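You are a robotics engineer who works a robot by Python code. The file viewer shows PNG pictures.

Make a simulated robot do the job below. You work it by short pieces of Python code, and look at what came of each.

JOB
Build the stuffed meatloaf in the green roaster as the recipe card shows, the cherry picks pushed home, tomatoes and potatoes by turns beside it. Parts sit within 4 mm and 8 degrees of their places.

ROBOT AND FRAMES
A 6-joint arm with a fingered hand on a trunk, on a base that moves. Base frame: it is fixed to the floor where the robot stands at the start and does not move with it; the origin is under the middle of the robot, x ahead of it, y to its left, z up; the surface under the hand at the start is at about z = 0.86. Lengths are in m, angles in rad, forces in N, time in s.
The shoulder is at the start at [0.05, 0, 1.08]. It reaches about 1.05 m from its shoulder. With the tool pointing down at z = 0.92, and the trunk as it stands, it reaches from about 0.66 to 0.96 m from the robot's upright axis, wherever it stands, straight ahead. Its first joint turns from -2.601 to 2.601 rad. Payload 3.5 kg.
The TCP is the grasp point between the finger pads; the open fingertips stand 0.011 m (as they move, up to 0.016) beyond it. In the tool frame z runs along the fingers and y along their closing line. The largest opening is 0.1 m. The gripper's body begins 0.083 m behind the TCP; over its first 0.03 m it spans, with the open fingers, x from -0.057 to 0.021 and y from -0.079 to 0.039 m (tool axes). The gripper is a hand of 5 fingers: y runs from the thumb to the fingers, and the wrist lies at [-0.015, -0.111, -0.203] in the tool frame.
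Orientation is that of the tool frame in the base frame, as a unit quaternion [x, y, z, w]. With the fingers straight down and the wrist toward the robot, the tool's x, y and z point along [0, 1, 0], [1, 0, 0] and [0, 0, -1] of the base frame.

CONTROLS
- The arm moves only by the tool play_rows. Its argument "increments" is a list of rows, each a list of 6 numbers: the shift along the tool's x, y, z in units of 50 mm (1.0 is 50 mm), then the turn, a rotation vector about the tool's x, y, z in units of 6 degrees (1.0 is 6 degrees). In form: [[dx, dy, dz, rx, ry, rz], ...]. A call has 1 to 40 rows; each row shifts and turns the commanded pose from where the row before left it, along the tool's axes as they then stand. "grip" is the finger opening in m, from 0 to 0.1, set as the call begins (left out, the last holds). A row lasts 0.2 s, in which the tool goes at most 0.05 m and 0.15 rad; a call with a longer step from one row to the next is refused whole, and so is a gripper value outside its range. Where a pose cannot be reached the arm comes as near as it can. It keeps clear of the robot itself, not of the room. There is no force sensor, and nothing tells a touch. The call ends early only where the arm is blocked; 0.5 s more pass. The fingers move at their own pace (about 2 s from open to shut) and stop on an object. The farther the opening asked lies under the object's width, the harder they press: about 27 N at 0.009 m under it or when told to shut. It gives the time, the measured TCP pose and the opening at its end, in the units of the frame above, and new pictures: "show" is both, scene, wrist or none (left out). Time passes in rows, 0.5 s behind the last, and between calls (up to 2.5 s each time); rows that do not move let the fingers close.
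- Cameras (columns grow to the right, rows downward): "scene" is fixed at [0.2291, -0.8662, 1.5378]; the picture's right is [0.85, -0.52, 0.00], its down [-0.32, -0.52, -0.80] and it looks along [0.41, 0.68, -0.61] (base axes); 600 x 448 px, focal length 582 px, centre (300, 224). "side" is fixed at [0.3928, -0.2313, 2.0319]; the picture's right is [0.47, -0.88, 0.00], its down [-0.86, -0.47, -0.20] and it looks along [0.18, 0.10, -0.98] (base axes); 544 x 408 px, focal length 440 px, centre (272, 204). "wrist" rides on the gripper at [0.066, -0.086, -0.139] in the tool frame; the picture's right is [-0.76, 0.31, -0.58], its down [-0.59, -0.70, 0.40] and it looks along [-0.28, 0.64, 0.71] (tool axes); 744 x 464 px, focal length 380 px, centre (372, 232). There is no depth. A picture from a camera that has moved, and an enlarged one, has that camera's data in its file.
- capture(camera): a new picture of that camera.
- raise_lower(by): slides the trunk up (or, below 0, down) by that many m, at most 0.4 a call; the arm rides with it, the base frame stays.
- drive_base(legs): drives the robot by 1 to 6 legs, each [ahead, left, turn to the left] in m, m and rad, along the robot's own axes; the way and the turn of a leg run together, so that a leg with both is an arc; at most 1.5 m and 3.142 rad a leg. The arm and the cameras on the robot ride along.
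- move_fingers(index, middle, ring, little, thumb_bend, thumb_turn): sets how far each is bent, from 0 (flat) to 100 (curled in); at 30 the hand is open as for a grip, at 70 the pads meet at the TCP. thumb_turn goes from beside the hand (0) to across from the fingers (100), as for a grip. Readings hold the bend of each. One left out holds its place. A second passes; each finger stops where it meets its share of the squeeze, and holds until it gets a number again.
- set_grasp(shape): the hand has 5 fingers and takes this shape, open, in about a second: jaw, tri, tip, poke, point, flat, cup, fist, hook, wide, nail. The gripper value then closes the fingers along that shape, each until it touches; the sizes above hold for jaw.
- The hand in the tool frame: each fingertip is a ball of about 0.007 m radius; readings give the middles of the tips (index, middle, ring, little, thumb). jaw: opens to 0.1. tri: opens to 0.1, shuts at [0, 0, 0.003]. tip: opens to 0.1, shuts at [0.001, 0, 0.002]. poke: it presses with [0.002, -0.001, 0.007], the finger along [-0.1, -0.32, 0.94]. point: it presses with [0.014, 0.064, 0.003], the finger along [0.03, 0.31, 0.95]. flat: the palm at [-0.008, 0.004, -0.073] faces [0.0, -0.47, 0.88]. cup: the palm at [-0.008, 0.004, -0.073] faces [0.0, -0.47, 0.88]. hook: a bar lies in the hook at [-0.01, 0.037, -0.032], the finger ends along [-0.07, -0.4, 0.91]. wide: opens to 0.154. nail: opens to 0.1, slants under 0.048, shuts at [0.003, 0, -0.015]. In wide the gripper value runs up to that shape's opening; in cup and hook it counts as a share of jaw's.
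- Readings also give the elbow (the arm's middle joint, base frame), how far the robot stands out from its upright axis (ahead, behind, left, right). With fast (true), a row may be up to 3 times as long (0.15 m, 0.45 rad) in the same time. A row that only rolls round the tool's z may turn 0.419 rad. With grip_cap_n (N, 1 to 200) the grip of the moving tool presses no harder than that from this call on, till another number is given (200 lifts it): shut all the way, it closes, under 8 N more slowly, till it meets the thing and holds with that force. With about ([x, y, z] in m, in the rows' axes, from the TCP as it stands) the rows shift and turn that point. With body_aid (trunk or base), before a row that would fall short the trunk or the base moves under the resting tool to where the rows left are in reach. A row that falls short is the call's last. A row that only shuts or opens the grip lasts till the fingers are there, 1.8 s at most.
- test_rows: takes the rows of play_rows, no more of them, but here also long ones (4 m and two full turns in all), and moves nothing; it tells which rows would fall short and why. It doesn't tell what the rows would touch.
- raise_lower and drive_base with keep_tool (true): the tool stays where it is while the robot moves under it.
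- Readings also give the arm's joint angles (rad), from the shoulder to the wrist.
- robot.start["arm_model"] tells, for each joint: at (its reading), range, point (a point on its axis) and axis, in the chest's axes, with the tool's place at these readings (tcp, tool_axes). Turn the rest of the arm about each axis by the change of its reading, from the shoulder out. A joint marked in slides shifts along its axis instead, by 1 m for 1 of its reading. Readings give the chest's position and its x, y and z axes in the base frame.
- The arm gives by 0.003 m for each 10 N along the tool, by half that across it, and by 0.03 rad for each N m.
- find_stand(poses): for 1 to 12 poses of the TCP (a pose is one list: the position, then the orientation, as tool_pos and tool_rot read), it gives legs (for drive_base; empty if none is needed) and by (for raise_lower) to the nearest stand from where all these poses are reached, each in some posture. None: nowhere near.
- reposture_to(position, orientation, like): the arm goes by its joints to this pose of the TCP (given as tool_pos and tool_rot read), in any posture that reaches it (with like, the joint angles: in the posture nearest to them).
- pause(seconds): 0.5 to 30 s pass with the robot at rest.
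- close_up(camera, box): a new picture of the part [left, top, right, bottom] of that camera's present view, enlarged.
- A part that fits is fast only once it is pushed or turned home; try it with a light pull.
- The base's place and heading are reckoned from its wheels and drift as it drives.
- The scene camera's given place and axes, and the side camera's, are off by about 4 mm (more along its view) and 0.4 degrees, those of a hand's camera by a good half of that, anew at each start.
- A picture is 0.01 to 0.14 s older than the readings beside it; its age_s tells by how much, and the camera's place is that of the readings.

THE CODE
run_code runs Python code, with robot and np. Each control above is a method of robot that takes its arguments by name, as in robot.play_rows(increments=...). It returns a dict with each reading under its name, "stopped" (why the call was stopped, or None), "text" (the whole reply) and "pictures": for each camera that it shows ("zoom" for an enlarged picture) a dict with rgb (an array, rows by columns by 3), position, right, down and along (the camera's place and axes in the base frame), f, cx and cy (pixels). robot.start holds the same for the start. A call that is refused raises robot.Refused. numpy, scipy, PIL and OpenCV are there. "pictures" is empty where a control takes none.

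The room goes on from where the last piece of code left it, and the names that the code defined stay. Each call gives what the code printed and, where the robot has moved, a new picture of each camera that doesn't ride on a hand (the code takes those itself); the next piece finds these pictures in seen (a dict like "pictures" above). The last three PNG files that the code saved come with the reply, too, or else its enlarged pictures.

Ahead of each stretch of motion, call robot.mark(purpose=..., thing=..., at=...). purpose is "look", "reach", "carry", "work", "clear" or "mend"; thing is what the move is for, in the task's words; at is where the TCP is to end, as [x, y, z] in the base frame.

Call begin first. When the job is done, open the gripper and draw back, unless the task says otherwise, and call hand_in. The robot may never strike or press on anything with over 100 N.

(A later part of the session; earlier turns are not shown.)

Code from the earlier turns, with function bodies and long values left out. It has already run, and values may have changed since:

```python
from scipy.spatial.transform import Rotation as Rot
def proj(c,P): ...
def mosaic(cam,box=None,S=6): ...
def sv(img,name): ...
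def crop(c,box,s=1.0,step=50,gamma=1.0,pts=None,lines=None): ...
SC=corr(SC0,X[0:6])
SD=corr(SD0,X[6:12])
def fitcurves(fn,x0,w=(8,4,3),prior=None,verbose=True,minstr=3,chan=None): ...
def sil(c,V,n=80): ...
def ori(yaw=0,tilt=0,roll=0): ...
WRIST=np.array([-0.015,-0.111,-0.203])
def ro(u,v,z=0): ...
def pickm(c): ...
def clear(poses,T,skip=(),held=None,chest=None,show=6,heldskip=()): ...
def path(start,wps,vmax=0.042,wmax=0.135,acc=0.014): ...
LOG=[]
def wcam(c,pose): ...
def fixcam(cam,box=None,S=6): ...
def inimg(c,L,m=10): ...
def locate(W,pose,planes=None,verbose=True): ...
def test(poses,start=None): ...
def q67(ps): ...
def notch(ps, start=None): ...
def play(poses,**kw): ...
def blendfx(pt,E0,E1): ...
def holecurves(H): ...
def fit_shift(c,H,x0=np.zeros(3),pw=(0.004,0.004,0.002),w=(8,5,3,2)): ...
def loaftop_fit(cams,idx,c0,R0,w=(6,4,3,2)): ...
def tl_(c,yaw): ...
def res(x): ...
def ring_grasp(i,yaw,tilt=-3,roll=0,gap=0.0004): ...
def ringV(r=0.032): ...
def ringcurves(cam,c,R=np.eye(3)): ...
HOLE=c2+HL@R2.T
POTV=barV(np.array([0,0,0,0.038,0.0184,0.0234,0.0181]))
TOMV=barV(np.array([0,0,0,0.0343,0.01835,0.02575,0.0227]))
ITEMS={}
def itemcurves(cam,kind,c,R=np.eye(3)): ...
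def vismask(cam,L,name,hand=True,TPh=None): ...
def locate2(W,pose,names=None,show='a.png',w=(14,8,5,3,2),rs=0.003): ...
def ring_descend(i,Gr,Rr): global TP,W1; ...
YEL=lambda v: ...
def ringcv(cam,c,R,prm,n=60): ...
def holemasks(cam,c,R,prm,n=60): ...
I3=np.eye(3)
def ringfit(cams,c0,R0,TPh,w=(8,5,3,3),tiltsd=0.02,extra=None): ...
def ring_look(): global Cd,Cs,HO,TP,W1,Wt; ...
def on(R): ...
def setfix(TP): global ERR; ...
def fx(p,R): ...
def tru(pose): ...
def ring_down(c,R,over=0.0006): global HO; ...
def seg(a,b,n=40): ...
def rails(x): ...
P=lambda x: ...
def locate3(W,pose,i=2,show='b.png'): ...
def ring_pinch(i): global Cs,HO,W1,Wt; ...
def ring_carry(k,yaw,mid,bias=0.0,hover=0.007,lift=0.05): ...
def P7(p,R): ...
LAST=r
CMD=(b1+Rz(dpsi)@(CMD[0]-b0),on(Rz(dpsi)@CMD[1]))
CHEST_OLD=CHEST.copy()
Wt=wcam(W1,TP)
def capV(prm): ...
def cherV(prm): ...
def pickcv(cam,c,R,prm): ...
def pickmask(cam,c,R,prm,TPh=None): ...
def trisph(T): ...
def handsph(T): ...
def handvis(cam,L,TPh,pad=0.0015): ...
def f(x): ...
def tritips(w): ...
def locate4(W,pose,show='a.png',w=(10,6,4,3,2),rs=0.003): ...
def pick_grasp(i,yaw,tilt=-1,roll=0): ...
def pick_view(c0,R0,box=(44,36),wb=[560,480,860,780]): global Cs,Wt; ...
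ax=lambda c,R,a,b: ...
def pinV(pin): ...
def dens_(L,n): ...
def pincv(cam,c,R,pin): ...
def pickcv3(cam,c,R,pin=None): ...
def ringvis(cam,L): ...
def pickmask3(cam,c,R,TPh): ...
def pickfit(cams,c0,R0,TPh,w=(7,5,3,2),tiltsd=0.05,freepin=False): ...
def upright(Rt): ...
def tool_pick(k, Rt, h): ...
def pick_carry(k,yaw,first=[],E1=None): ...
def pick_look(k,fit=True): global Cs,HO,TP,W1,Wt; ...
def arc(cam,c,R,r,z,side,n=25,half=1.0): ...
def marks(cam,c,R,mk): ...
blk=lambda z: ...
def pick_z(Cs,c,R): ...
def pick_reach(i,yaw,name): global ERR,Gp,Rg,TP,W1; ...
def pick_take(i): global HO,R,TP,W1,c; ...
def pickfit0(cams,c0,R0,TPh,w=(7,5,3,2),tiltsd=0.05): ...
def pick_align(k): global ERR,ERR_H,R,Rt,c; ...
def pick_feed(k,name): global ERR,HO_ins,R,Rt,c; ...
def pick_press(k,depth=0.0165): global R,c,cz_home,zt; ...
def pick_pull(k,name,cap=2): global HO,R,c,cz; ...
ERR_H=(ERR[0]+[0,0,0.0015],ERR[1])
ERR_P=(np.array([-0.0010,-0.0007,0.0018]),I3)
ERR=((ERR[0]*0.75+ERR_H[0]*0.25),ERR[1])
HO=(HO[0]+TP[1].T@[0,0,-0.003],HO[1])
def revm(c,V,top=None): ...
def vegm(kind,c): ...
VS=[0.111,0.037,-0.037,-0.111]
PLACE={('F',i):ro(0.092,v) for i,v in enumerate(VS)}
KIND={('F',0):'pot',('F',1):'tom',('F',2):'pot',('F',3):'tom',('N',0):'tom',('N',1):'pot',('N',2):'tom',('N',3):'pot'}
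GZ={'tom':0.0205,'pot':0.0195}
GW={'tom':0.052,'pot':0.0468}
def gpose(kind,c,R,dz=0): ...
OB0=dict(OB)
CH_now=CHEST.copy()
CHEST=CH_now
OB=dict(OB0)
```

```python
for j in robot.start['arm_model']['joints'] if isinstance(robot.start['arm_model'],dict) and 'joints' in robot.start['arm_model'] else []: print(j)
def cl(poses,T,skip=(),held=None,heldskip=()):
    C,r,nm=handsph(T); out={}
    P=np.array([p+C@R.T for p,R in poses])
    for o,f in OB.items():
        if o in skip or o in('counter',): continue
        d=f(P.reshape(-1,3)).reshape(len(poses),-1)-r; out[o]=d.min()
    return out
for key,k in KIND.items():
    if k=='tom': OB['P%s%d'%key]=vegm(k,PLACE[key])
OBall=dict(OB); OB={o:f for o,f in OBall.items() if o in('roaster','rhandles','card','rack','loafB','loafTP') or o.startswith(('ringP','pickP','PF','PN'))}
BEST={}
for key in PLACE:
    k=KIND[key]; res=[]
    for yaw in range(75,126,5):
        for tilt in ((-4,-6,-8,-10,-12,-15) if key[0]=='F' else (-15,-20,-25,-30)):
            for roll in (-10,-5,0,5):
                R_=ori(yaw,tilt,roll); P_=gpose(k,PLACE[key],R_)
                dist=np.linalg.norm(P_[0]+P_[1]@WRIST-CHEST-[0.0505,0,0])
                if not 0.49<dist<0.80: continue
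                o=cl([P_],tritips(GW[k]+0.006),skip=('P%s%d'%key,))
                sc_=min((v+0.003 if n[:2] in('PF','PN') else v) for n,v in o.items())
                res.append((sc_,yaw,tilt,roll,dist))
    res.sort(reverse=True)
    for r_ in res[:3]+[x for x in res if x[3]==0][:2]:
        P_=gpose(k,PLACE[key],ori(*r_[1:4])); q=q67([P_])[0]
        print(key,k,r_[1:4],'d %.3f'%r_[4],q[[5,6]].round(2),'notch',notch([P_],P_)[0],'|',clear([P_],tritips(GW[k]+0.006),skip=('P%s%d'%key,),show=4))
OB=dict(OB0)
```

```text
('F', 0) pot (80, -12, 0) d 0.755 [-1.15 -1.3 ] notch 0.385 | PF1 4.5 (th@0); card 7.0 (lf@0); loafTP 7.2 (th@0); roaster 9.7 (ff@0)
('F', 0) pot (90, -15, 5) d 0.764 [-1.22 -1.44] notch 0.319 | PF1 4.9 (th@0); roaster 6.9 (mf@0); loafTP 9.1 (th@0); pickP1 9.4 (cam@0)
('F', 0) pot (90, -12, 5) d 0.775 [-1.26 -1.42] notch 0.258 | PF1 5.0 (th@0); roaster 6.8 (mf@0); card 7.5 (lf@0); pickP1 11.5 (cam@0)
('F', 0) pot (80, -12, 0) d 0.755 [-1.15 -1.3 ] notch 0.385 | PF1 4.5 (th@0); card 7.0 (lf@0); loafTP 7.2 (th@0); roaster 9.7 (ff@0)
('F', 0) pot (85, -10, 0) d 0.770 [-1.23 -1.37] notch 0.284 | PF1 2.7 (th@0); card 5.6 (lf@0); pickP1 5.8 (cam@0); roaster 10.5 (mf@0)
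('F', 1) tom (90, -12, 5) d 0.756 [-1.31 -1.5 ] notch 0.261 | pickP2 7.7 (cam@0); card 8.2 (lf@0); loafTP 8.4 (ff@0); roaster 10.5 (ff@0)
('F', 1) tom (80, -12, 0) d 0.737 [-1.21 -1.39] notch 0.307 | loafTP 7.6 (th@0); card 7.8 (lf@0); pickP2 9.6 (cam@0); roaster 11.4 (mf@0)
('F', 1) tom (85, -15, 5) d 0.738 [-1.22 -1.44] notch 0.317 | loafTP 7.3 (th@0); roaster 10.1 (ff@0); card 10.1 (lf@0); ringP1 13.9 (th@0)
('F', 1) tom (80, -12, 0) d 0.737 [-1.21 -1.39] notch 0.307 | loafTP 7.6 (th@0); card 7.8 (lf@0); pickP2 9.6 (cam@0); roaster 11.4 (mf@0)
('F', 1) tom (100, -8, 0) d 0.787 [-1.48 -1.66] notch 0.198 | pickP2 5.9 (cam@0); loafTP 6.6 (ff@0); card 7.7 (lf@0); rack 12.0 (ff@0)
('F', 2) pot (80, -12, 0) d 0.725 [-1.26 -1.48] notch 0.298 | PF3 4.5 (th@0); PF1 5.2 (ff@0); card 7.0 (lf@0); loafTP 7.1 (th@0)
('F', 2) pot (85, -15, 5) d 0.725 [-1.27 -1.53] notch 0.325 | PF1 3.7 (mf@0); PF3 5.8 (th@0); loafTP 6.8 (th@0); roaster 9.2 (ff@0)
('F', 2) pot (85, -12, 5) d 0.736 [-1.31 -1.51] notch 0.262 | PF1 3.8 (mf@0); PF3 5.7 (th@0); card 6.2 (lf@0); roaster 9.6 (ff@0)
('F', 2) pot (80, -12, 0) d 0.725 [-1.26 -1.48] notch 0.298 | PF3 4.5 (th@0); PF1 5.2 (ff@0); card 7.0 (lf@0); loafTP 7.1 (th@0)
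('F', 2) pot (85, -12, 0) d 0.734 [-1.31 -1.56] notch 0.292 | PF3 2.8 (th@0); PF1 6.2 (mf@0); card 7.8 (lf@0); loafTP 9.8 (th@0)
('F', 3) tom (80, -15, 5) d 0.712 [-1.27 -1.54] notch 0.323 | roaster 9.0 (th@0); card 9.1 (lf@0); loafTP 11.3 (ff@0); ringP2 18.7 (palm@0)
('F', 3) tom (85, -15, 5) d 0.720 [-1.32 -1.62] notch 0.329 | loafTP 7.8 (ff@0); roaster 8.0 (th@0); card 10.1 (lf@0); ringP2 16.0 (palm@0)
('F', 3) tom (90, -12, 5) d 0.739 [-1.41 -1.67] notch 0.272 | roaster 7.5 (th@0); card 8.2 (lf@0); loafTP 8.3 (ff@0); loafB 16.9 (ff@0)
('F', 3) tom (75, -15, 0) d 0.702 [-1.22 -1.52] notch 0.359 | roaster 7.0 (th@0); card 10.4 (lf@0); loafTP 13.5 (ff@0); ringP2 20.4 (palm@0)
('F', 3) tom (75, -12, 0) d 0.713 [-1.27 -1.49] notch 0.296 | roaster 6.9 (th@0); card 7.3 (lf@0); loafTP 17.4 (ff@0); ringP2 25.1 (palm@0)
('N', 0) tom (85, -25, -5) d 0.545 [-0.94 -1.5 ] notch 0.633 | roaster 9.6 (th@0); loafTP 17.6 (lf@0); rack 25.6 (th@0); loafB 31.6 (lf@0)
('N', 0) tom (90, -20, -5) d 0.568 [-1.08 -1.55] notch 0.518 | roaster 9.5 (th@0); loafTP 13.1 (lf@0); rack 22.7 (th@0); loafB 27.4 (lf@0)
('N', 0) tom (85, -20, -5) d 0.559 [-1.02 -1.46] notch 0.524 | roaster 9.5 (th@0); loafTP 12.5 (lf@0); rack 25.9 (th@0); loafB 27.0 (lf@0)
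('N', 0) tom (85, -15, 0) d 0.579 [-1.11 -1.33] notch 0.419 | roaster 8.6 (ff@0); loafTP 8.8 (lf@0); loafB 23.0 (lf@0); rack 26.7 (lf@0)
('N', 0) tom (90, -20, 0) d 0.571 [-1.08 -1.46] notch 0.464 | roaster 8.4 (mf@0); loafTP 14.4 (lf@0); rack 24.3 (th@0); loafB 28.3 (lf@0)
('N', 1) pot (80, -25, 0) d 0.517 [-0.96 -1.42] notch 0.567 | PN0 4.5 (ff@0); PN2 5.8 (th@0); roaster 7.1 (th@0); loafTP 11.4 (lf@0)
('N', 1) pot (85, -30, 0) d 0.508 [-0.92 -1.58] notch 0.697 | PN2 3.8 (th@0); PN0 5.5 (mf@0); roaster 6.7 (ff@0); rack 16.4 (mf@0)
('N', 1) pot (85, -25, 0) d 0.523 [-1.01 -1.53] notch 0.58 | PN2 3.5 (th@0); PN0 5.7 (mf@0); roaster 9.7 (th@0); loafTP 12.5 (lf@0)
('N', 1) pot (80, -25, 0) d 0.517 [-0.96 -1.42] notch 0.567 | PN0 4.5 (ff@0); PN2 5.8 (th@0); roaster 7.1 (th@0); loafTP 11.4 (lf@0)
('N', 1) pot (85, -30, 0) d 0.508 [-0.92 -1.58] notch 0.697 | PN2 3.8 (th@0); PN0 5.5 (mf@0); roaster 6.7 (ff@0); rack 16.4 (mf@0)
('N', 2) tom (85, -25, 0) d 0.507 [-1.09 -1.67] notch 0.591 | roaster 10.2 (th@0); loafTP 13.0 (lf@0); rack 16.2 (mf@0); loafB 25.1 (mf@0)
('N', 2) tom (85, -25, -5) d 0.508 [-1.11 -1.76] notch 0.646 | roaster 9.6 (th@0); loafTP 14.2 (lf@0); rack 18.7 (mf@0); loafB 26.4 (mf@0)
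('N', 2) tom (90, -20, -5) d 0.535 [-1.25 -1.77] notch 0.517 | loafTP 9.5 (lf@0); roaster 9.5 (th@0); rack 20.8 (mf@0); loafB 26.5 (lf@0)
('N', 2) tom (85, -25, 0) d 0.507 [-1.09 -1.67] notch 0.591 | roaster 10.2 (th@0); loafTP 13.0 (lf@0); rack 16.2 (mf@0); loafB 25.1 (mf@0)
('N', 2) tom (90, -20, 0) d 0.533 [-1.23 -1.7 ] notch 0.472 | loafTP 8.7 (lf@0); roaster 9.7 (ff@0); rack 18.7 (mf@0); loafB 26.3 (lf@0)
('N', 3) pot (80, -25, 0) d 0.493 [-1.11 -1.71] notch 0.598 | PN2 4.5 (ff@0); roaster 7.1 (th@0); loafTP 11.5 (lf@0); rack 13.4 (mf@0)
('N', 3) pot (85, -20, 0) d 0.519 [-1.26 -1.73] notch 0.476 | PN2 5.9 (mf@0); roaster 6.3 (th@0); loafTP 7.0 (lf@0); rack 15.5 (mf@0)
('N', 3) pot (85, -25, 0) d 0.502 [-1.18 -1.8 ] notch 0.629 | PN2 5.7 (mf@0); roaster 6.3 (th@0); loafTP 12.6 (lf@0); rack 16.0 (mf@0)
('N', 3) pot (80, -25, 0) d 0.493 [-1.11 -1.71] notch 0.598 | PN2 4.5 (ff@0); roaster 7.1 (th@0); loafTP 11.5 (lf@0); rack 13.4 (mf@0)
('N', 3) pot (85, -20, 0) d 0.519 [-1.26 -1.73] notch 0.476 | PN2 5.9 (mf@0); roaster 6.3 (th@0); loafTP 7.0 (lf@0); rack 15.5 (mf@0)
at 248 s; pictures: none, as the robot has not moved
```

```python
def picksearch(name,tilt,roll=0,gone=(),w=0.070,chest=None,yaws=range(0,111,10)):
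    global OB,CHEST
    OBs=OB; chs=CHEST; OB={o:f for o,f in OB.items() if o not in gone}
    if chest is not None: CHEST=chest
    k,c_=ITEMS[name]
    for yaw in yaws:
        R_=ori(yaw,tilt,roll); ps=[gpose(k,c_,R_,dz) for dz in(0,0.01,0.02,0.04)]
        dist=np.linalg.norm(ps[0][0]+R_@WRIST-CHEST-[0.0505,0,0])
        if not 0.485<dist<0.805: continue
        print(name,yaw,tilt,roll,'d %.3f'%dist,'notch',notch(ps[:1],ps[0])[0],'|',clear(ps,tritips(w),skip=(name,'boardR','counter'),show=3))
    OB=OBs; CHEST=chs
picksearch('tom0',-25); print()
picksearch('tom1',-25,gone=('tom0',)); print()
picksearch('tom2',-12,gone=('tom0','tom1')); print()
picksearch('tom3',-12,gone=('tom0','tom1','tom2')); print()
G=('tom0','tom1','tom2','tom3')
picksearch('pot0',-25,gone=G,w=0.066); print()
picksearch('pot1',-25,gone=G+('pot0',),w=0.066); print()
picksearch('pot2',-12,gone=G+('pot0','pot1'),w=0.066); print()
picksearch('pot3',-12,gone=G+('pot0','pot1','pot2'),w=0.066,chest=CHEST_OLD+[0.03,0,0],yaws=range(-20,91,10))
```

```text
tom0 0 -25 0 d 0.541 notch 1.067 | tom1 5.0 (ff@0); block 6.0 (th@0); pot0 41.8 (mf@0)
tom0 10 -25 0 d 0.531 notch 1.141 | tom1 6.5 (mf@0); block 6.8 (th@0); rhandles 38.0 (ff@0)
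tom0 20 -25 0 d 0.525 notch 1.18 | tom1 5.9 (mf@0); block 8.1 (th@0); rhandles 33.1 (ff@0)
tom0 30 -25 0 d 0.523 notch 1.053 | tom1 6.6 (mf@0); block 10.5 (th@0); rhandles 29.5 (ff@0)
tom0 40 -25 0 d 0.527 notch 0.74 | tom1 9.9 (mf@0); block 14.0 (th@0); rhandles 26.0 (ff@0)
tom0 50 -25 0 d 0.536 notch 0.56 | tom1 15.1 (mf@0); block 17.1 (th@0); rhandles 23.6 (ff@0)
tom0 60 -25 0 d 0.549 notch 0.562 | block 21.1 (th@0); tom1 21.5 (mf@0); rhandles 22.4 (ff@0)
tom0 70 -25 0 d 0.566 notch 0.597 | rhandles 22.1 (ff@0); pot0 22.8 (th@0); block 26.4 (th@0)
tom0 80 -25 0 d 0.586 notch 0.628 | pot0 16.4 (th@0); rhandles 23.1 (ff@0); block 32.7 (th@0)
tom0 90 -25 0 d 0.607 notch 0.565 | pot0 11.4 (th@0); rhandles 24.5 (mf@0); block 39.8 (th@0)
tom0 100 -25 0 d 0.630 notch 0.441 | pot0 8.2 (th@0); rhandles 24.5 (mf@0); block 45.9 (ff@0)
tom0 110 -25 0 d 0.653 notch 0.32 | pot0 5.1 (th@0); rhandles 25.6 (mf@0); block 38.6 (ff@0)

tom1 0 -25 0 d 0.622 notch 1.057 | rails 6.6 (ff@0); ringP2 26.9 (cam@0); card 27.8 (ff@0)
tom1 10 -25 0 d 0.610 notch 1.134 | rails 7.0 (ff@0); card 31.2 (ff@0); rhandles 43.9 (th@0)
tom1 20 -25 0 d 0.604 notch 1.177 | rails 9.5 (ff@0); card 33.6 (mf@0); roaster 38.8 (ff@0)
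tom1 30 -25 0 d 0.602 notch 1.12 | rails 10.5 (mf@0); roaster 34.9 (ff@0); card 36.3 (mf@0)
tom1 40 -25 0 d 0.604 notch 0.79 | rails 12.0 (mf@0); roaster 32.3 (ff@0); rhandles 36.7 (ff@0)
tom1 50 -25 0 d 0.612 notch 0.601 | rails 16.0 (mf@0); rhandles 29.0 (ff@0); roaster 30.1 (ff@0)
tom1 60 -25 0 d 0.624 notch 0.561 | rails 21.4 (mf@0); rhandles 21.8 (ff@0); roaster 28.9 (ff@0)
tom1 70 -25 0 d 0.640 notch 0.579 | rhandles 15.8 (ff@0); tom2 25.4 (th@0); rails 27.5 (mf@0)
tom1 80 -25 0 d 0.659 notch 0.624 | rhandles 11.7 (ff@0); tom2 20.7 (th@0); roaster 30.3 (ff@0)
tom1 90 -25 0 d 0.680 notch 0.605 | rhandles 10.2 (ff@0); tom2 17.4 (th@0); roaster 32.0 (mf@0)
tom1 100 -25 0 d 0.702 notch 0.48 | rhandles 11.5 (ff@0); tom2 13.8 (th@0); rails 31.2 (th@0)
tom1 110 -25 0 d 0.726 notch 0.358 | tom2 12.4 (th@0); rhandles 12.5 (mf@0); rails 24.5 (th@0)

tom2 0 -12 0 d 0.645 notch 1.077 | pot0 -6.2 (th@0); tom3 -2.7 (mf@0); pot1 37.2 (lf@0)
tom2 10 -12 0 d 0.646 notch 1.073 | pot0 -6.5 (th@0); tom3 -3.9 (mf@0); rails 36.8 (ff@0)
tom2 20 -12 0 d 0.651 notch 1.006 | pot0 -4.0 (th@0); tom3 -2.6 (mf@0); rails 30.7 (ff@0)
tom2 30 -12 0 d 0.660 notch 0.696 | pot0 1.3 (th@0); tom3 1.4 (mf@0); rails 25.4 (ff@0)
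tom2 40 -12 0 d 0.672 notch 0.474 | tom3 7.2 (mf@0); pot0 8.0 (th@0); rails 21.4 (ff@0)
tom2 50 -12 0 d 0.687 notch 0.316 | tom3 14.1 (mf@0); pot0 15.5 (th@0); rails 19.9 (ff@0)
tom2 60 -12 0 d 0.704 notch 0.278 | pot1 16.7 (th@0); rails 21.4 (ff@0); tom3 21.4 (mf@0)
tom2 70 -12 0 d 0.723 notch 0.273 | pot1 11.2 (th@0); rails 19.4 (mf@0); tom3 28.0 (lf@0)
tom2 80 -12 0 d 0.742 notch 0.304 | pot1 7.2 (th@0); rails 20.1 (mf@0); tom3 28.9 (lf@0)
tom2 90 -12 0 d 0.762 notch 0.325 | pot1 4.5 (th@0); rails 23.6 (mf@0); tom3 30.0 (lf@0)
tom2 100 -12 0 d 0.782 notch 0.259 | pot1 3.9 (th@0); rails 29.0 (mf@0); tom3 31.3 (lf@0)
tom2 110 -12 0 d 0.801 notch 0.159 | pot1 6.3 (th@0); pot0 27.0 (ff@0); pot2 30.8 (th@0)

tom3 0 -12 0 d 0.716 notch 1.078 | rails 43.4 (ff@0); pot2 43.5 (lf@0); pot1 53.9 (th@0)
tom3 10 -12 0 d 0.717 notch 1.077 | rails 36.8 (ff@0); pot2 45.7 (lf@0); pot1 47.2 (th@0)
tom3 20 -12 0 d 0.721 notch 1.034 | rails 30.7 (ff@0); pot1 41.5 (th@0); pot2 44.3 (th@0)
tom3 30 -12 0 d 0.729 notch 0.741 | rails 25.4 (ff@0); pot1 36.8 (th@0); pot2 36.9 (th@0)
tom3 40 -12 0 d 0.741 notch 0.505 | rails 21.1 (ff@0); pot2 29.7 (th@0); pot1 32.4 (th@0)
tom3 50 -12 0 d 0.756 notch 0.341 | rails 17.8 (ff@0); pot2 23.2 (th@0); pot1 30.1 (th@0)
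tom3 60 -12 0 d 0.773 notch 0.283 | rails 15.5 (ff@0); pot2 17.9 (th@0); pot1 30.1 (th@0)
tom3 70 -12 0 d 0.791 notch 0.275 | pot2 13.9 (th@0); rails 14.3 (ff@0); pot1 32.4 (th@0)

pot0 0 -25 0 d 0.570 notch 1.121 | block 29.8 (th@0); pot1 45.9 (mf@0); rails 67.4 (ff@0)
pot0 10 -25 0 d 0.562 notch 1.173 | block 28.9 (th@0); pot1 52.3 (mf@0); rails 67.1 (ff@0)
pot0 20 -25 0 d 0.559 notch 1.162 | block 29.2 (th@0); pot1 59.1 (mf@0); rails 68.0 (ff@0)
pot0 30 -25 0 d 0.561 notch 0.83 | block 30.7 (th@0); pot1 66.0 (lf@0); rails 69.6 (mf@0)
pot0 40 -25 0 d 0.568 notch 0.628 | block 33.5 (th@0); rails 68.5 (mf@0); pot1 68.7 (lf@0)
pot0 50 -25 0 d 0.580 notch 0.56 | block 37.4 (th@0); rails 69.2 (mf@0); pot1 70.2 (lf@0)
pot0 60 -25 0 d 0.595 notch 0.578 | block 42.4 (th@0); pot1 67.5 (th@0); rails 71.6 (mf@0)
pot0 70 -25 0 d 0.613 notch 0.623 | block 48.0 (th@0); pot1 60.4 (th@0); rails 75.6 (mf@0)
pot0 80 -25 0 d 0.634 notch 0.622 | pot1 53.4 (th@0); block 53.8 (th@0); rails 80.9 (mf@0)
pot0 90 -25 0 d 0.657 notch 0.496 | pot1 46.9 (th@0); block 53.4 (ff@0); hedgehog 79.9 (cam@0)
pot0 100 -25 0 d 0.680 notch 0.374 | pot1 41.1 (th@0); block 47.6 (ff@0); hedgehog 62.0 (cam@0)
pot0 110 -25 0 d 0.703 notch 0.256 | pot1 36.6 (th@0); block 43.0 (ff@0); hedgehog 49.7 (cam@0)

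pot1 0 -25 0 d 0.652 notch 1.152 | pot2 -12.6 (mf@0); hedgehog 59.4 (lf@0); card2 70.4 (lf@0)
pot1 10 -25 0 d 0.646 notch 1.184 | pot2 -12.7 (mf@0); hedgehog 60.3 (th@0); card2 71.3 (lf@0)
pot1 20 -25 0 d 0.646 notch 1.028 | pot2 -9.3 (mf@0); hedgehog 53.4 (th@0); card2 73.1 (lf@0)
pot1 30 -25 0 d 0.650 notch 0.734 | pot2 -3.6 (mf@0); hedgehog 47.0 (th@0); card2 75.9 (lf@0)
pot1 40 -25 0 d 0.659 notch 0.562 | pot2 3.1 (mf@0); hedgehog 41.3 (th@0); card2 79.4 (lf@0)
pot1 50 -25 0 d 0.672 notch 0.565 | pot2 10.1 (mf@0); hedgehog 36.4 (th@0); block 81.7 (cam@0)
pot1 60 -25 0 d 0.688 notch 0.597 | pot2 17.2 (mf@0); hedgehog 30.7 (th@0); card2 84.1 (lf@0)
pot1 70 -25 0 d 0.708 notch 0.631 | pot2 24.2 (mf@0); hedgehog 25.9 (th@0); card2 83.8 (th@3)
pot1 80 -25 0 d 0.729 notch 0.578 | hedgehog 22.3 (th@0); pot2 30.9 (mf@0); card2 77.0 (th@3)
pot1 90 -25 0 d 0.752 notch 0.454 | hedgehog 20.0 (th@0); pot2 34.3 (rf@0); card2 70.8 (th@3)
pot1 100 -25 0 d 0.775 notch 0.334 | hedgehog 19.4 (th@0); pot2 30.1 (th@0); card2 65.6 (th@3)
pot1 110 -25 0 d 0.798 notch 0.218 | hedgehog 20.7 (th@0); pot2 23.4 (th@0); card2 60.2 (th@2)

pot2 0 -12 0 d 0.721 notch 1.083 | card2 36.0 (lf@0); hedgehog 65.2 (lf@0); pot3 92.8 (mf@0)
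pot2 10 -12 0 d 0.724 notch 1.064 | card2 39.6 (lf@0); hedgehog 59.0 (th@0); pot3 94.3 (mf@0)
pot2 20 -12 0 d 0.731 notch 0.877 | card2 44.1 (lf@0); hedgehog 52.3 (th@0); pot3 96.3 (mf@0)
pot2 30 -12 0 d 0.741 notch 0.589 | hedgehog 45.8 (th@0); card2 46.6 (lf@0); pot3 99.3 (mf@0)
pot2 40 -12 0 d 0.755 notch 0.404 | hedgehog 40.4 (th@0); card2 46.8 (lf@0); rails 101.6 (ff@0)
pot2 50 -12 0 d 0.771 notch 0.288 | hedgehog 36.6 (th@0); card2 47.6 (lf@0); rails 98.4 (ff@0)
pot2 60 -12 0 d 0.789 notch 0.276 | hedgehog 34.8 (th@0); card2 44.7 (th@3); rails 96.2 (ff@0)

pot3 -20 -12 0 d 0.752 notch 1.029 | wall -14.6 (ff@0); card2 29.4 (lf@0); card 78.9 (cam@3)
pot3 -10 -12 0 d 0.747 notch 1.071 | wall -13.1 (ff@0); card2 30.8 (lf@0); card 89.6 (cam@3)
pot3 0 -12 0 d 0.746 notch 1.084 | wall -12.7 (mf@0); card2 33.4 (lf@0); card 104.4 (cam@0)
pot3 10 -12 0 d 0.749 notch 1.064 | wall -11.7 (mf@0); card2 34.8 (wrist@0); rails 122.1 (ff@0)
pot3 20 -12 0 d 0.755 notch 0.881 | wall -9.3 (mf@0); card2 16.9 (wrist@0); rails 115.4 (ff@0)
pot3 30 -12 0 d 0.766 notch 0.593 | wall -5.5 (mf@0); card2 -1.3 (wrist@0); rails 110.0 (ff@0)
pot3 40 -12 0 d 0.779 notch 0.407 | card2 -19.4 (wrist@0); wall -2.4 (palm@0); rails 105.9 (ff@0)
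pot3 50 -12 0 d 0.795 notch 0.288 | card2 -36.9 (wrist@0); wall -2.5 (palm@0); rails 103.0 (ff@0)
at 248 s; pictures: none, as the robot has not moved
```

```python
OBall=dict(OB0)
for key,k in KIND.items():
    if k=='tom': OBall['P%s%d'%key]=vegm(k,PLACE[key])
def cl2(poses,T,names,chest):
    C,r,nm=handsph(T); sh=chest+[0.0505,0,0]; best=(9,'')
    for p,R in poses:
        w=p+R@WRIST; P=np.r_[p+C@R.T,[w+(sh-w)*t for t in np.linspace(0.12,0.9,8)]]; rr=np.r_[r,[0.06,0.07]+[0.08]*6]
        for o in names:
            d=(OBall[o](P)-rr).min()+(0.002 if o[:2] in('PF','PN') else 0)
            if d<best[0]: best=(d,o)
    return best
NP=[o for o in OBall if o in('roaster','card','rack','loafB','loafTP') or o.startswith(('ringP','pickP','PF','PN'))]
res=[]
for chx in(-0.06,-0.10):
  ch=np.array([chx,-0.2505,1.0808])
  for tilt in(-25,-20,-15,-12,0,5,10,15,20,25):
    for roll in(-5,0,5,10,15):
        bp=(-9,)
        for yaw in range(-100,101,10):
            R_=ori(yaw,tilt,roll); ps=[gpose('pot',ITEMS['pot3'][1],R_,dz) for dz in(0,0.04)]
            dist=np.linalg.norm(ps[0][0]+R_@WRIST-ch-[0.0505,0,0])
            if not 0.49<dist<0.80: continue
            d=cl2(ps,tritips(0.060),['wall','card2','card','rails'],ch); bp=max(bp,(d[0],yaw,d[1],round(dist,3)))
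        if bp[0]<0.003: continue
        for key in[k for k in KIND if KIND[k]=='pot']:
            bq=(-9,)
            for yaw in list(range(-110,-69,5))+list(range(70,111,5)):
                R_=ori(yaw,tilt,roll); ps=[gpose('pot',PLACE[key],R_)]
                dist=np.linalg.norm(ps[0][0]+R_@WRIST-ch-[0.0505,0,0])
                if not 0.49<dist<0.80: continue
                d=cl2(ps,tritips(0.053),NP,ch); bq=max(bq,(d[0],yaw,d[1],round(dist,3)))
            if bq[0]>0.003: res.append((round(min(bp[0],bq[0])*1000,1),chx,tilt,roll,key,'pick',round(bp[0]*1000,1),bp[1:],'place',round(bq[0]*1000,1),bq[1:]))
res.sort(reverse=True)
for r_ in res[:30]: print(r_)
```

```text
(np.float64(6.9), -0.06, 10, -5, ('N', 1), 'pick', np.float64(16.3), (-70, 'wall', np.float64(0.779)), 'place', np.float64(6.9), (-70, 'PN2', np.float64(0.517)))
(np.float64(6.8), -0.1, 10, -5, ('N', 1), 'pick', np.float64(6.8), (-50, 'wall', np.float64(0.796)), 'place', np.float64(6.9), (-70, 'PN2', np.float64(0.547)))
(np.float64(6.5), -0.06, 10, 5, ('N', 1), 'pick', np.float64(9.4), (-70, 'wall', np.float64(0.795)), 'place', np.float64(6.5), (-95, 'PN2', np.float64(0.547)))
(np.float64(6.1), -0.06, 5, -5, ('N', 1), 'pick', np.float64(8.6), (-60, 'wall', np.float64(0.778)), 'place', np.float64(6.1), (-70, 'PN0', np.float64(0.532)))
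(np.float64(6.0), -0.06, 5, 0, ('N', 3), 'pick', np.float64(6.2), (-60, 'wall', np.float64(0.789)), 'place', np.float64(6.0), (-105, 'PN2', np.float64(0.513)))
(np.float64(6.0), -0.06, 5, 0, ('N', 1), 'pick', np.float64(6.2), (-60, 'wall', np.float64(0.789)), 'place', np.float64(6.0), (-105, 'PN0', np.float64(0.591)))
(np.float64(5.9), -0.06, 15, -5, ('N', 1), 'pick', np.float64(19.9), (-70, 'wall', np.float64(0.764)), 'place', np.float64(5.9), (-70, 'roaster', np.float64(0.502)))
(np.float64(5.9), -0.1, 15, -5, ('N', 1), 'pick', np.float64(14.7), (-60, 'wall', np.float64(0.792)), 'place', np.float64(5.9), (-70, 'roaster', np.float64(0.532)))
(np.float64(5.4), -0.06, 5, -5, ('N', 3), 'pick', np.float64(8.6), (-60, 'wall', np.float64(0.778)), 'place', np.float64(5.4), (-110, 'PN2', np.float64(0.535)))
(np.float64(5.2), -0.06, 10, 0, ('N', 3), 'pick', np.float64(13.1), (-70, 'wall', np.float64(0.786)), 'place', np.float64(5.2), (-105, 'PN2', np.float64(0.499)))
(np.float64(5.2), -0.06, 10, 0, ('N', 1), 'pick', np.float64(13.1), (-70, 'wall', np.float64(0.786)), 'place', np.float64(5.2), (-105, 'PN0', np.float64(0.58)))
(np.float64(5.0), -0.06, 15, 0, ('N', 1), 'pick', np.float64(16.8), (-70, 'card2', np.float64(0.771)), 'place', np.float64(5.0), (-85, 'PN0', np.float64(0.526)))
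(np.float64(5.0), -0.1, 15, 0, ('N', 1), 'pick', np.float64(6.6), (-50, 'wall', np.float64(0.798)), 'place', np.float64(5.0), (-85, 'PN0', np.float64(0.557)))
(np.float64(4.9), -0.06, 0, -5, ('N', 3), 'pick', np.float64(4.9), (-60, 'wall', np.float64(0.791)), 'place', np.float64(6.3), (-110, 'PN2', np.float64(0.547)))
(np.float64(4.9), -0.06, 0, -5, ('N', 1), 'pick', np.float64(4.9), (-60, 'wall', np.float64(0.791)), 'place', np.float64(6.3), (-110, 'PN0', np.float64(0.624)))
(np.float64(4.5), -0.06, 10, -5, ('N', 3), 'pick', np.float64(16.3), (-70, 'wall', np.float64(0.779)), 'place', np.float64(4.5), (-110, 'PN2', np.float64(0.523)))
(np.float64(4.5), -0.1, 10, -5, ('N', 3), 'pick', np.float64(6.8), (-50, 'wall', np.float64(0.796)), 'place', np.float64(4.5), (-110, 'PN2', np.float64(0.559)))
(np.float64(4.4), -0.1, 15, 0, ('N', 3), 'pick', np.float64(6.6), (-50, 'wall', np.float64(0.798)), 'place', np.float64(4.4), (-105, 'PN2', np.float64(0.522)))
(np.float64(4.1), -0.06, 15, 5, ('N', 1), 'pick', np.float64(14.2), (-70, 'card2', np.float64(0.779)), 'place', np.float64(4.1), (-90, 'roaster', np.float64(0.524)))
(np.float64(3.0), -0.06, 15, -5, ('N', 3), 'pick', np.float64(19.9), (-70, 'wall', np.float64(0.764)), 'place', np.float64(3.0), (-110, 'roaster', np.float64(0.512)))
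(np.float64(3.0), -0.1, 15, -5, ('N', 3), 'pick', np.float64(14.7), (-60, 'wall', np.float64(0.792)), 'place', np.float64(3.0), (-110, 'roaster', np.float64(0.548)))
at 248 s; pictures: none, as the robot has not moved
```

```python
OB=dict(OB0); CHEST=CH_now
print(ERR[0],ERR_H[0],ERR_P[0],np.degrees(Rot.from_matrix(ERR[1]).as_rotvec()),np.degrees(Rot.from_matrix(ERR_P[1]).as_rotvec()))
def chk(pt,w,skip=(),held=None,heldskip=(),show=5):
    D=[]; prev=pt[0]
    for p in pt[1:]:
        for t in (0.5,1): D.append((prev[0]*(1-t)+p[0]*t,Rot.from_rotvec(t*Rot.from_matrix(p[1]@prev[1].T).as_rotvec()).as_matrix()@prev[1]))
        prev=p
    print('rows',len(pt),'|',clear(D,tritips(w),skip=skip,held=held,heldskip=heldskip,show=show))
st=(tru(CMD)[0]+[0,0,-0.003],tru(CMD)[1])
Rg=ori(65,-25,0); g=gpose('tom',ITEMS['tom0'][1],Rg)
pt=path(st,[(st[0]+[0,0,0.022],st[1],0.015,0.008),(np.array([g[0][0],g[0][1]+0.03,0.995]),ori(58,-23,0),0.06),(g[0]+[0,0,0.045],Rg,0.03),(g[0],Rg,0,0.016)])
chk(pt[3:],0.074,show=6); ps=blendfx(pt,ERR,ERR_P); print(notch(ps),test(ps))
for p,R in pt: print(p.round(3),end=' ')
```

```text
[ 0.00077154 -0.00147509  0.00210775] [ 0.0004866  -0.00156963  0.0017971 ] [-0.001  -0.0007  0.0018] [ 0.33639863 -0.35269814 -0.09388988] [0. 0. 0.]
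rows 12 | tom0 11.0 (ff@21); boardR 12.2 (ff@21); rhandles 20.9 (ff@21); block 23.1 (th@21); counter 24.0 (ff@21); tom1 24.8 (mf@21)
(np.float64(0.335), 10) ([], 'every row is in reach')
[ 0.553 -0.115  0.996] [ 0.553 -0.118  1.009] [ 0.552 -0.128  1.011] [ 0.549 -0.144  1.009] [ 0.546 -0.166  1.007] [ 0.543 -0.188  1.005] [ 0.54  -0.211  1.003] [ 0.537 -0.233  1.001] [ 0.534 -0.255  0.999] [ 0.531 -0.277  0.994] [ 0.529 -0.302  0.976] [ 0.528 -0.317  0.945] [ 0.528 -0.322  0.92 ] [ 0.528 -0.323  0.903] [ 0.528 -0.323  0.895]
at 248 s; pictures: scene, side
```

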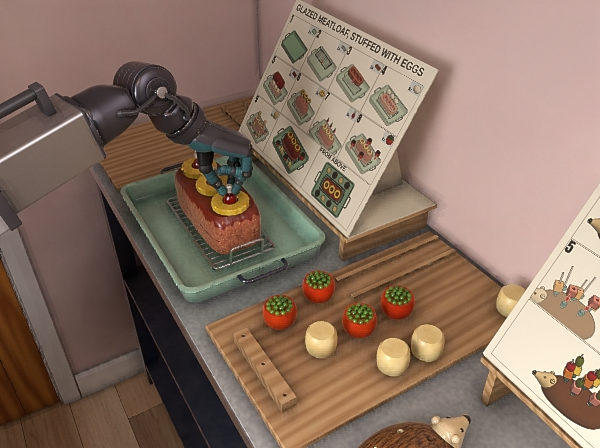

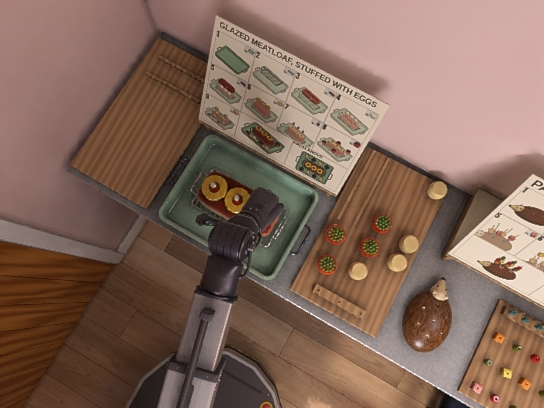

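```python
robot.mark(purpose='clear',thing='right cherry pick: ease the pull and let go',at=[float(v) for v in st[0]])
play([(CMD[0]+[0,0,-0.003],CMD[1])])
robot.mark(purpose='reach',thing='first tomato',at=[float(v) for v in g[0]])
ps=[CMD]+blendfx(pt,ERR,ERR_P); play(ps,grip=0.074,grip_cap_n=8); ERR=ERR_P
W1=mosaic('wrist',S=2); TP=locate(W1,tru(CMD)); TP2=locate2(W1,tru(CMD))
u=proj(SC,g[0][None])[0]*582/SC['f']; Cs=fixcam('scene',[int(u[0])-50,int(u[1])-70,int(u[0])+50,int(u[1])+30]); sv(crop(Cs,[0,0,600,600],1.6,step=0,gamma=0.7),'b.png')
```

```text
t 248.7 stopped None | read [ 0.5517 -0.1186  0.9906] read-cmd mm [-1.  -4.7  2.7] deg [ 0.03 -0.06 -0.11] | w 0.0014 tri bend [69.0, 69.0, 97.0, 99.0, 68.0, 100.0]
  q [-0.225, 1.766, 0.0, 0.112, -0.202, -1.148, 0.236] chest [-0.1743, -0.2532, 1.0794] base [-0.1742, -0.2512, 0.003]
  tips [[0.0094, 0.0078, 0.002], [-0.0083, 0.0073, 0.0053], [-0.0243, -0.0185, -0.0466], [-0.0313, -0.0169, -0.054], [-0.0002, -0.0104, 0.0031]]
t 254.3 stopped None | read [ 0.5282 -0.3264  0.8959] read-cmd mm [-1.3 -4.6  2.8] deg [ 0.26 -0.14  0.21] | w 0.0731 tri bend [40.0, 41.0, 94.0, 96.0, 41.0, 99.0]
  q [0.264, 1.58, 0.0, 0.079, 0.639, -1.124, -1.691] chest [-0.1754, -0.2533, 1.0801] base [-0.1743, -0.2512, 0.003]
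  tips [[0.0091, 0.0438, 0.0033], [-0.0079, 0.044, 0.0041], [-0.023, -0.0169, -0.0405], [-0.032, -0.0159, -0.0492], [0.0005, -0.0449, 0.0024]]
located n 108 med px 0.03 true-pose mm [ 1.2 -1.9 -0.8] deg [ 0.15 -0.16  0.05]
fit [ 0.001  -0.0018  0.0006 -0.      0.     -0.    ] n 26 med 0.34
used ['tom0'] true-pose mm [ 1.  -1.8  0.6] deg [-0.  0. -0.]
at 254 s; pictures: scene, side, a.png, b.png
```

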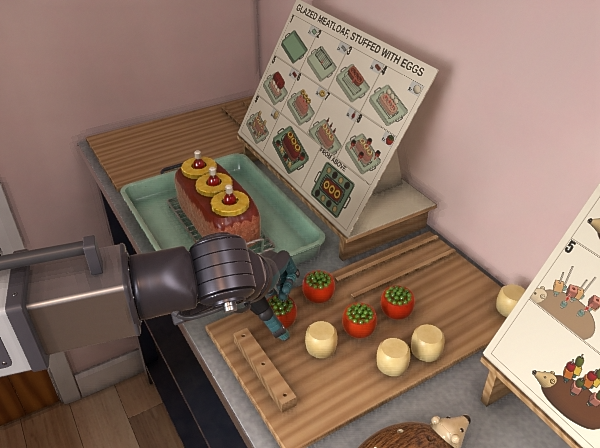

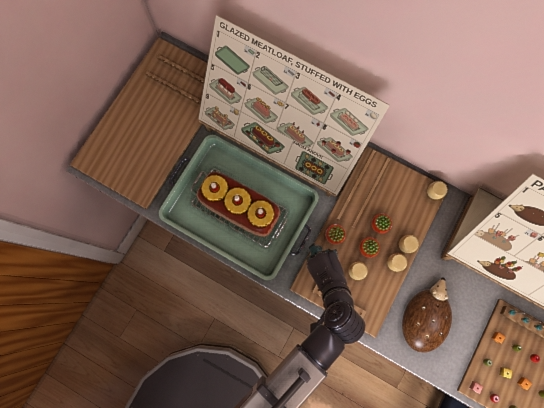

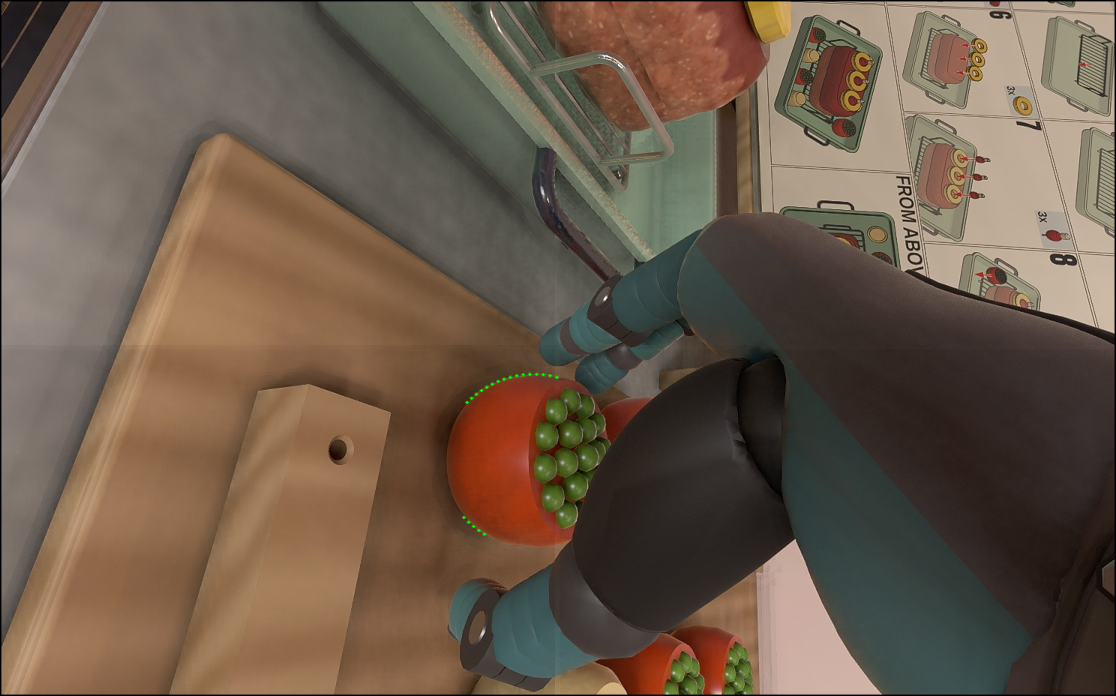

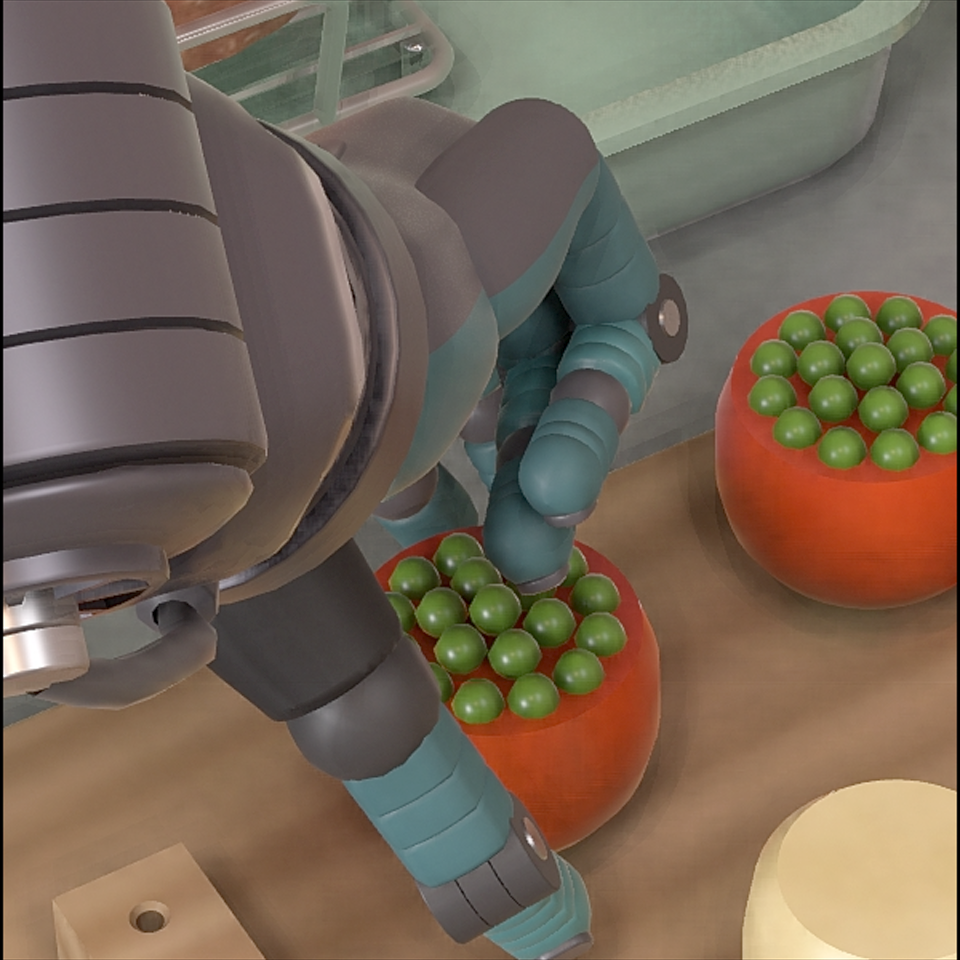

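```python
VTOP={'tom':(0.0227,0.0345),'pot':(0.018,0.0381)}
def vegcv(cam,kind,c,R):
    V=TOMV if kind=='tom' else POTV; r,h=VTOP[kind]; t=np.linspace(0,2*np.pi,73)
    return [sil(cam,c+V@R.T,n=120),c+np.c_[r*np.cos(t),r*np.sin(t),h+0*t]@R.T]
def vegmask(cam,kind,c,R,TPh,name=None,pad=0.002):
    S,T_=vegcv(cam,kind,c,R); out=[]
    for j,L in enumerate((S,T_)):
        m=inimg(cam,L)
        if TPh is not None: m&=handvis(cam,L,TPh,pad)
        d=L-cam['pos']; d/=np.linalg.norm(d,axis=1)[:,None]; Sx=L[:,None,:]-d[:,None,:]*np.linspace(0.002,0.2,70)[None,:,None]
        for o,f in OB.items():
            if o in(name,'counter','boardR','boardL','wall','wallL'): continue
            m&=f(Sx[:,2:]).min(1)>0.0005
        zl=(L-c)@R[:,2]
        if j==0: m&=(zl<(0.031 if kind=='tom' else 1))&(zl>0.003)
        else:
            v=cam['pos']-c; v-=R[:,2]*(v@R[:,2]); v/=np.linalg.norm(v); e=L-c-np.outer(zl,R[:,2]); m&=(e@v)>0.35*VTOP[kind][0]
        out.append(m)
    return out
RED=None
def vegfit(kind,cams,c0,R0,TPh,name=None,sd=(0.003,0.003,0.003,0.03),w=(9,6,4,3),verbose=False):
    c,R=c0,R0; P=lambda x:(c0+x[:3],on(Rot.from_rotvec([x[3],x[4],0]).as_matrix()@R0)); x=np.zeros(5)
    for it in range(2):
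        MS=[vegmask(cam,kind,c,R,TPh,name) for cam in cams]
        def f(x):
            c,R=P(x); return [(cam,L,m) for cam,ms in zip(cams,MS) for L,m in zip(vegcv(cam,kind,c,R),ms)]
        x=fitcurves(f,x,w=w if it==0 else (3,2),prior=lambda x:x/np.array(list(sd)+[sd[3]]),minstr=1.5,verbose=verbose and it==1); c,R=P(x)
    return c,R,[np.concatenate([L[m] for L,m in zip(vegcv(cam,kind,c,R),ms)]) for cam,ms in zip(cams,MS)]
def vegshow(cam,c,cv,fn,half=0.06,size=800):
    u=proj(cam,(c+[0,0,0.02])[None])[0]; h=half*cam['f']/((c-cam['pos'])@cam['R'][2]); sv(crop(cam,[u[0]-h,u[1]-h,u[0]+h,u[1]+h],size/(2*h),step=0,gamma=0.7,pts=cv if len(cv) else None),fn)
def fixview(cam,c):
    ref,f0=(SC,582) if cam=='scene' else (SD,440); u=proj(ref,(c+[0,0,0.02])[None])[0]*f0/ref['f']; hw,hh=(48,36) if cam=='scene' else (43,32)
    return fixcam(cam,[int(u[0])-hw,int(u[1])-hh,int(u[0])+hw,int(u[1])+hh])
def veg_close(name,g,under=0.010):
    global W1,TP,Wt,HO,ERR,W_hold,KD
    KD,c0=ITEMS[name]; setfix(TP); a=fx(*g); a=(np.array([a[0][0],a[0][1],CMD[0][2] if abs(a[0][2]-CMD[0][2])<0.0012 else a[0][2]]),CMD[1])
    play([a]*4,grip=GW[KD]-under,grip_cap_n=8)
    W1=mosaic('wrist',S=2); TP=locate(W1,tru(CMD)) or tru(CMD); Wt=wcam(W1,TP); W_hold=W1
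    c,R,cv=vegfit(KD,[Wt],c0,I3,TP,name,sd=(0.003,0.003,0.0001,0.005),verbose=True)
    HO=(TP[1].T@(c-TP[0]),on(TP[1].T@R)); T=np.array(LAST['fingertips'])
    print('shift mm',((c-c0)*1000).round(1),'axis',R[:,2].round(3),'| widest level in tool',(TP[1].T@(c+[0,0,GZ[KD]]-TP[0])).round(4),'tips mid',((T[0]+T[1])/4+T[4]/2).round(4))
    vegshow(Wt,c,cv[0],'a.png'); return c
c=veg_close('tom0',g)
Cs=fixview('scene',c); C_,r_,n_=handsph(np.array(LAST['fingertips'])); P_=TP[0]+C_@TP[1].T
def circles(cam,P_,r_,n_,names):
    out=[]
    for p,r,n in zip(P_,r_,n_):
        if n in names:
            d=p-cam['pos']; d/=np.linalg.norm(d); a=np.cross(d,[0,0,1]); a/=np.linalg.norm(a); b=np.cross(d,a); t=np.linspace(0,2*np.pi,25); out.append(p+r*(np.outer(np.cos(t),a)+np.outer(np.sin(t),b)))
    return out
Cs=fixcam('scene',[int(u[0])-110,int(u[1])-80,int(u[0])+40,int(u[1])+40]); sv(crop(Cs,[0,0,900,720],1.4,step=0,gamma=0.7,lines=circles(Cs,P_,r_,n_,('th','lf','cam'))),'b.png')
```

```text
t 255.6 stopped None | read [ 0.5274 -0.323   0.8956] read-cmd mm [-0.9 -3.1  2.5] deg [ 0.26 -0.14  0.21] | w 0.0456 tri bend [53.0, 53.0, 96.0, 98.0, 50.0, 100.0]
  q [0.26, 1.58, 0.0, 0.077, 0.637, -1.121, -1.689] chest [-0.1755, -0.2533, 1.0801] base [-0.1742, -0.2512, 0.003]
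  tips [[0.0075, 0.0283, 0.0042], [-0.0089, 0.0281, 0.0034], [-0.0228, -0.0183, -0.044], [-0.032, -0.0174, -0.0531], [0.0006, -0.0324, 0.0026]]
located n 108 med px 0.03 true-pose mm [-0.   0.7 -0.4] deg [-0.01 -0.    0.  ]
fit [-0.0004 -0.001  -0.     -0.0031 -0.0018] n 50 med 0.3
shift mm [-0.4 -1.  -0. ] axis [-0.002  0.003  1.   ] | widest level in tool [-0.0008 -0.0017  0.0026] tips mid [-0.0001 -0.0021  0.0032]
at 256 s; pictures: scene, side, a.png, b.png
```

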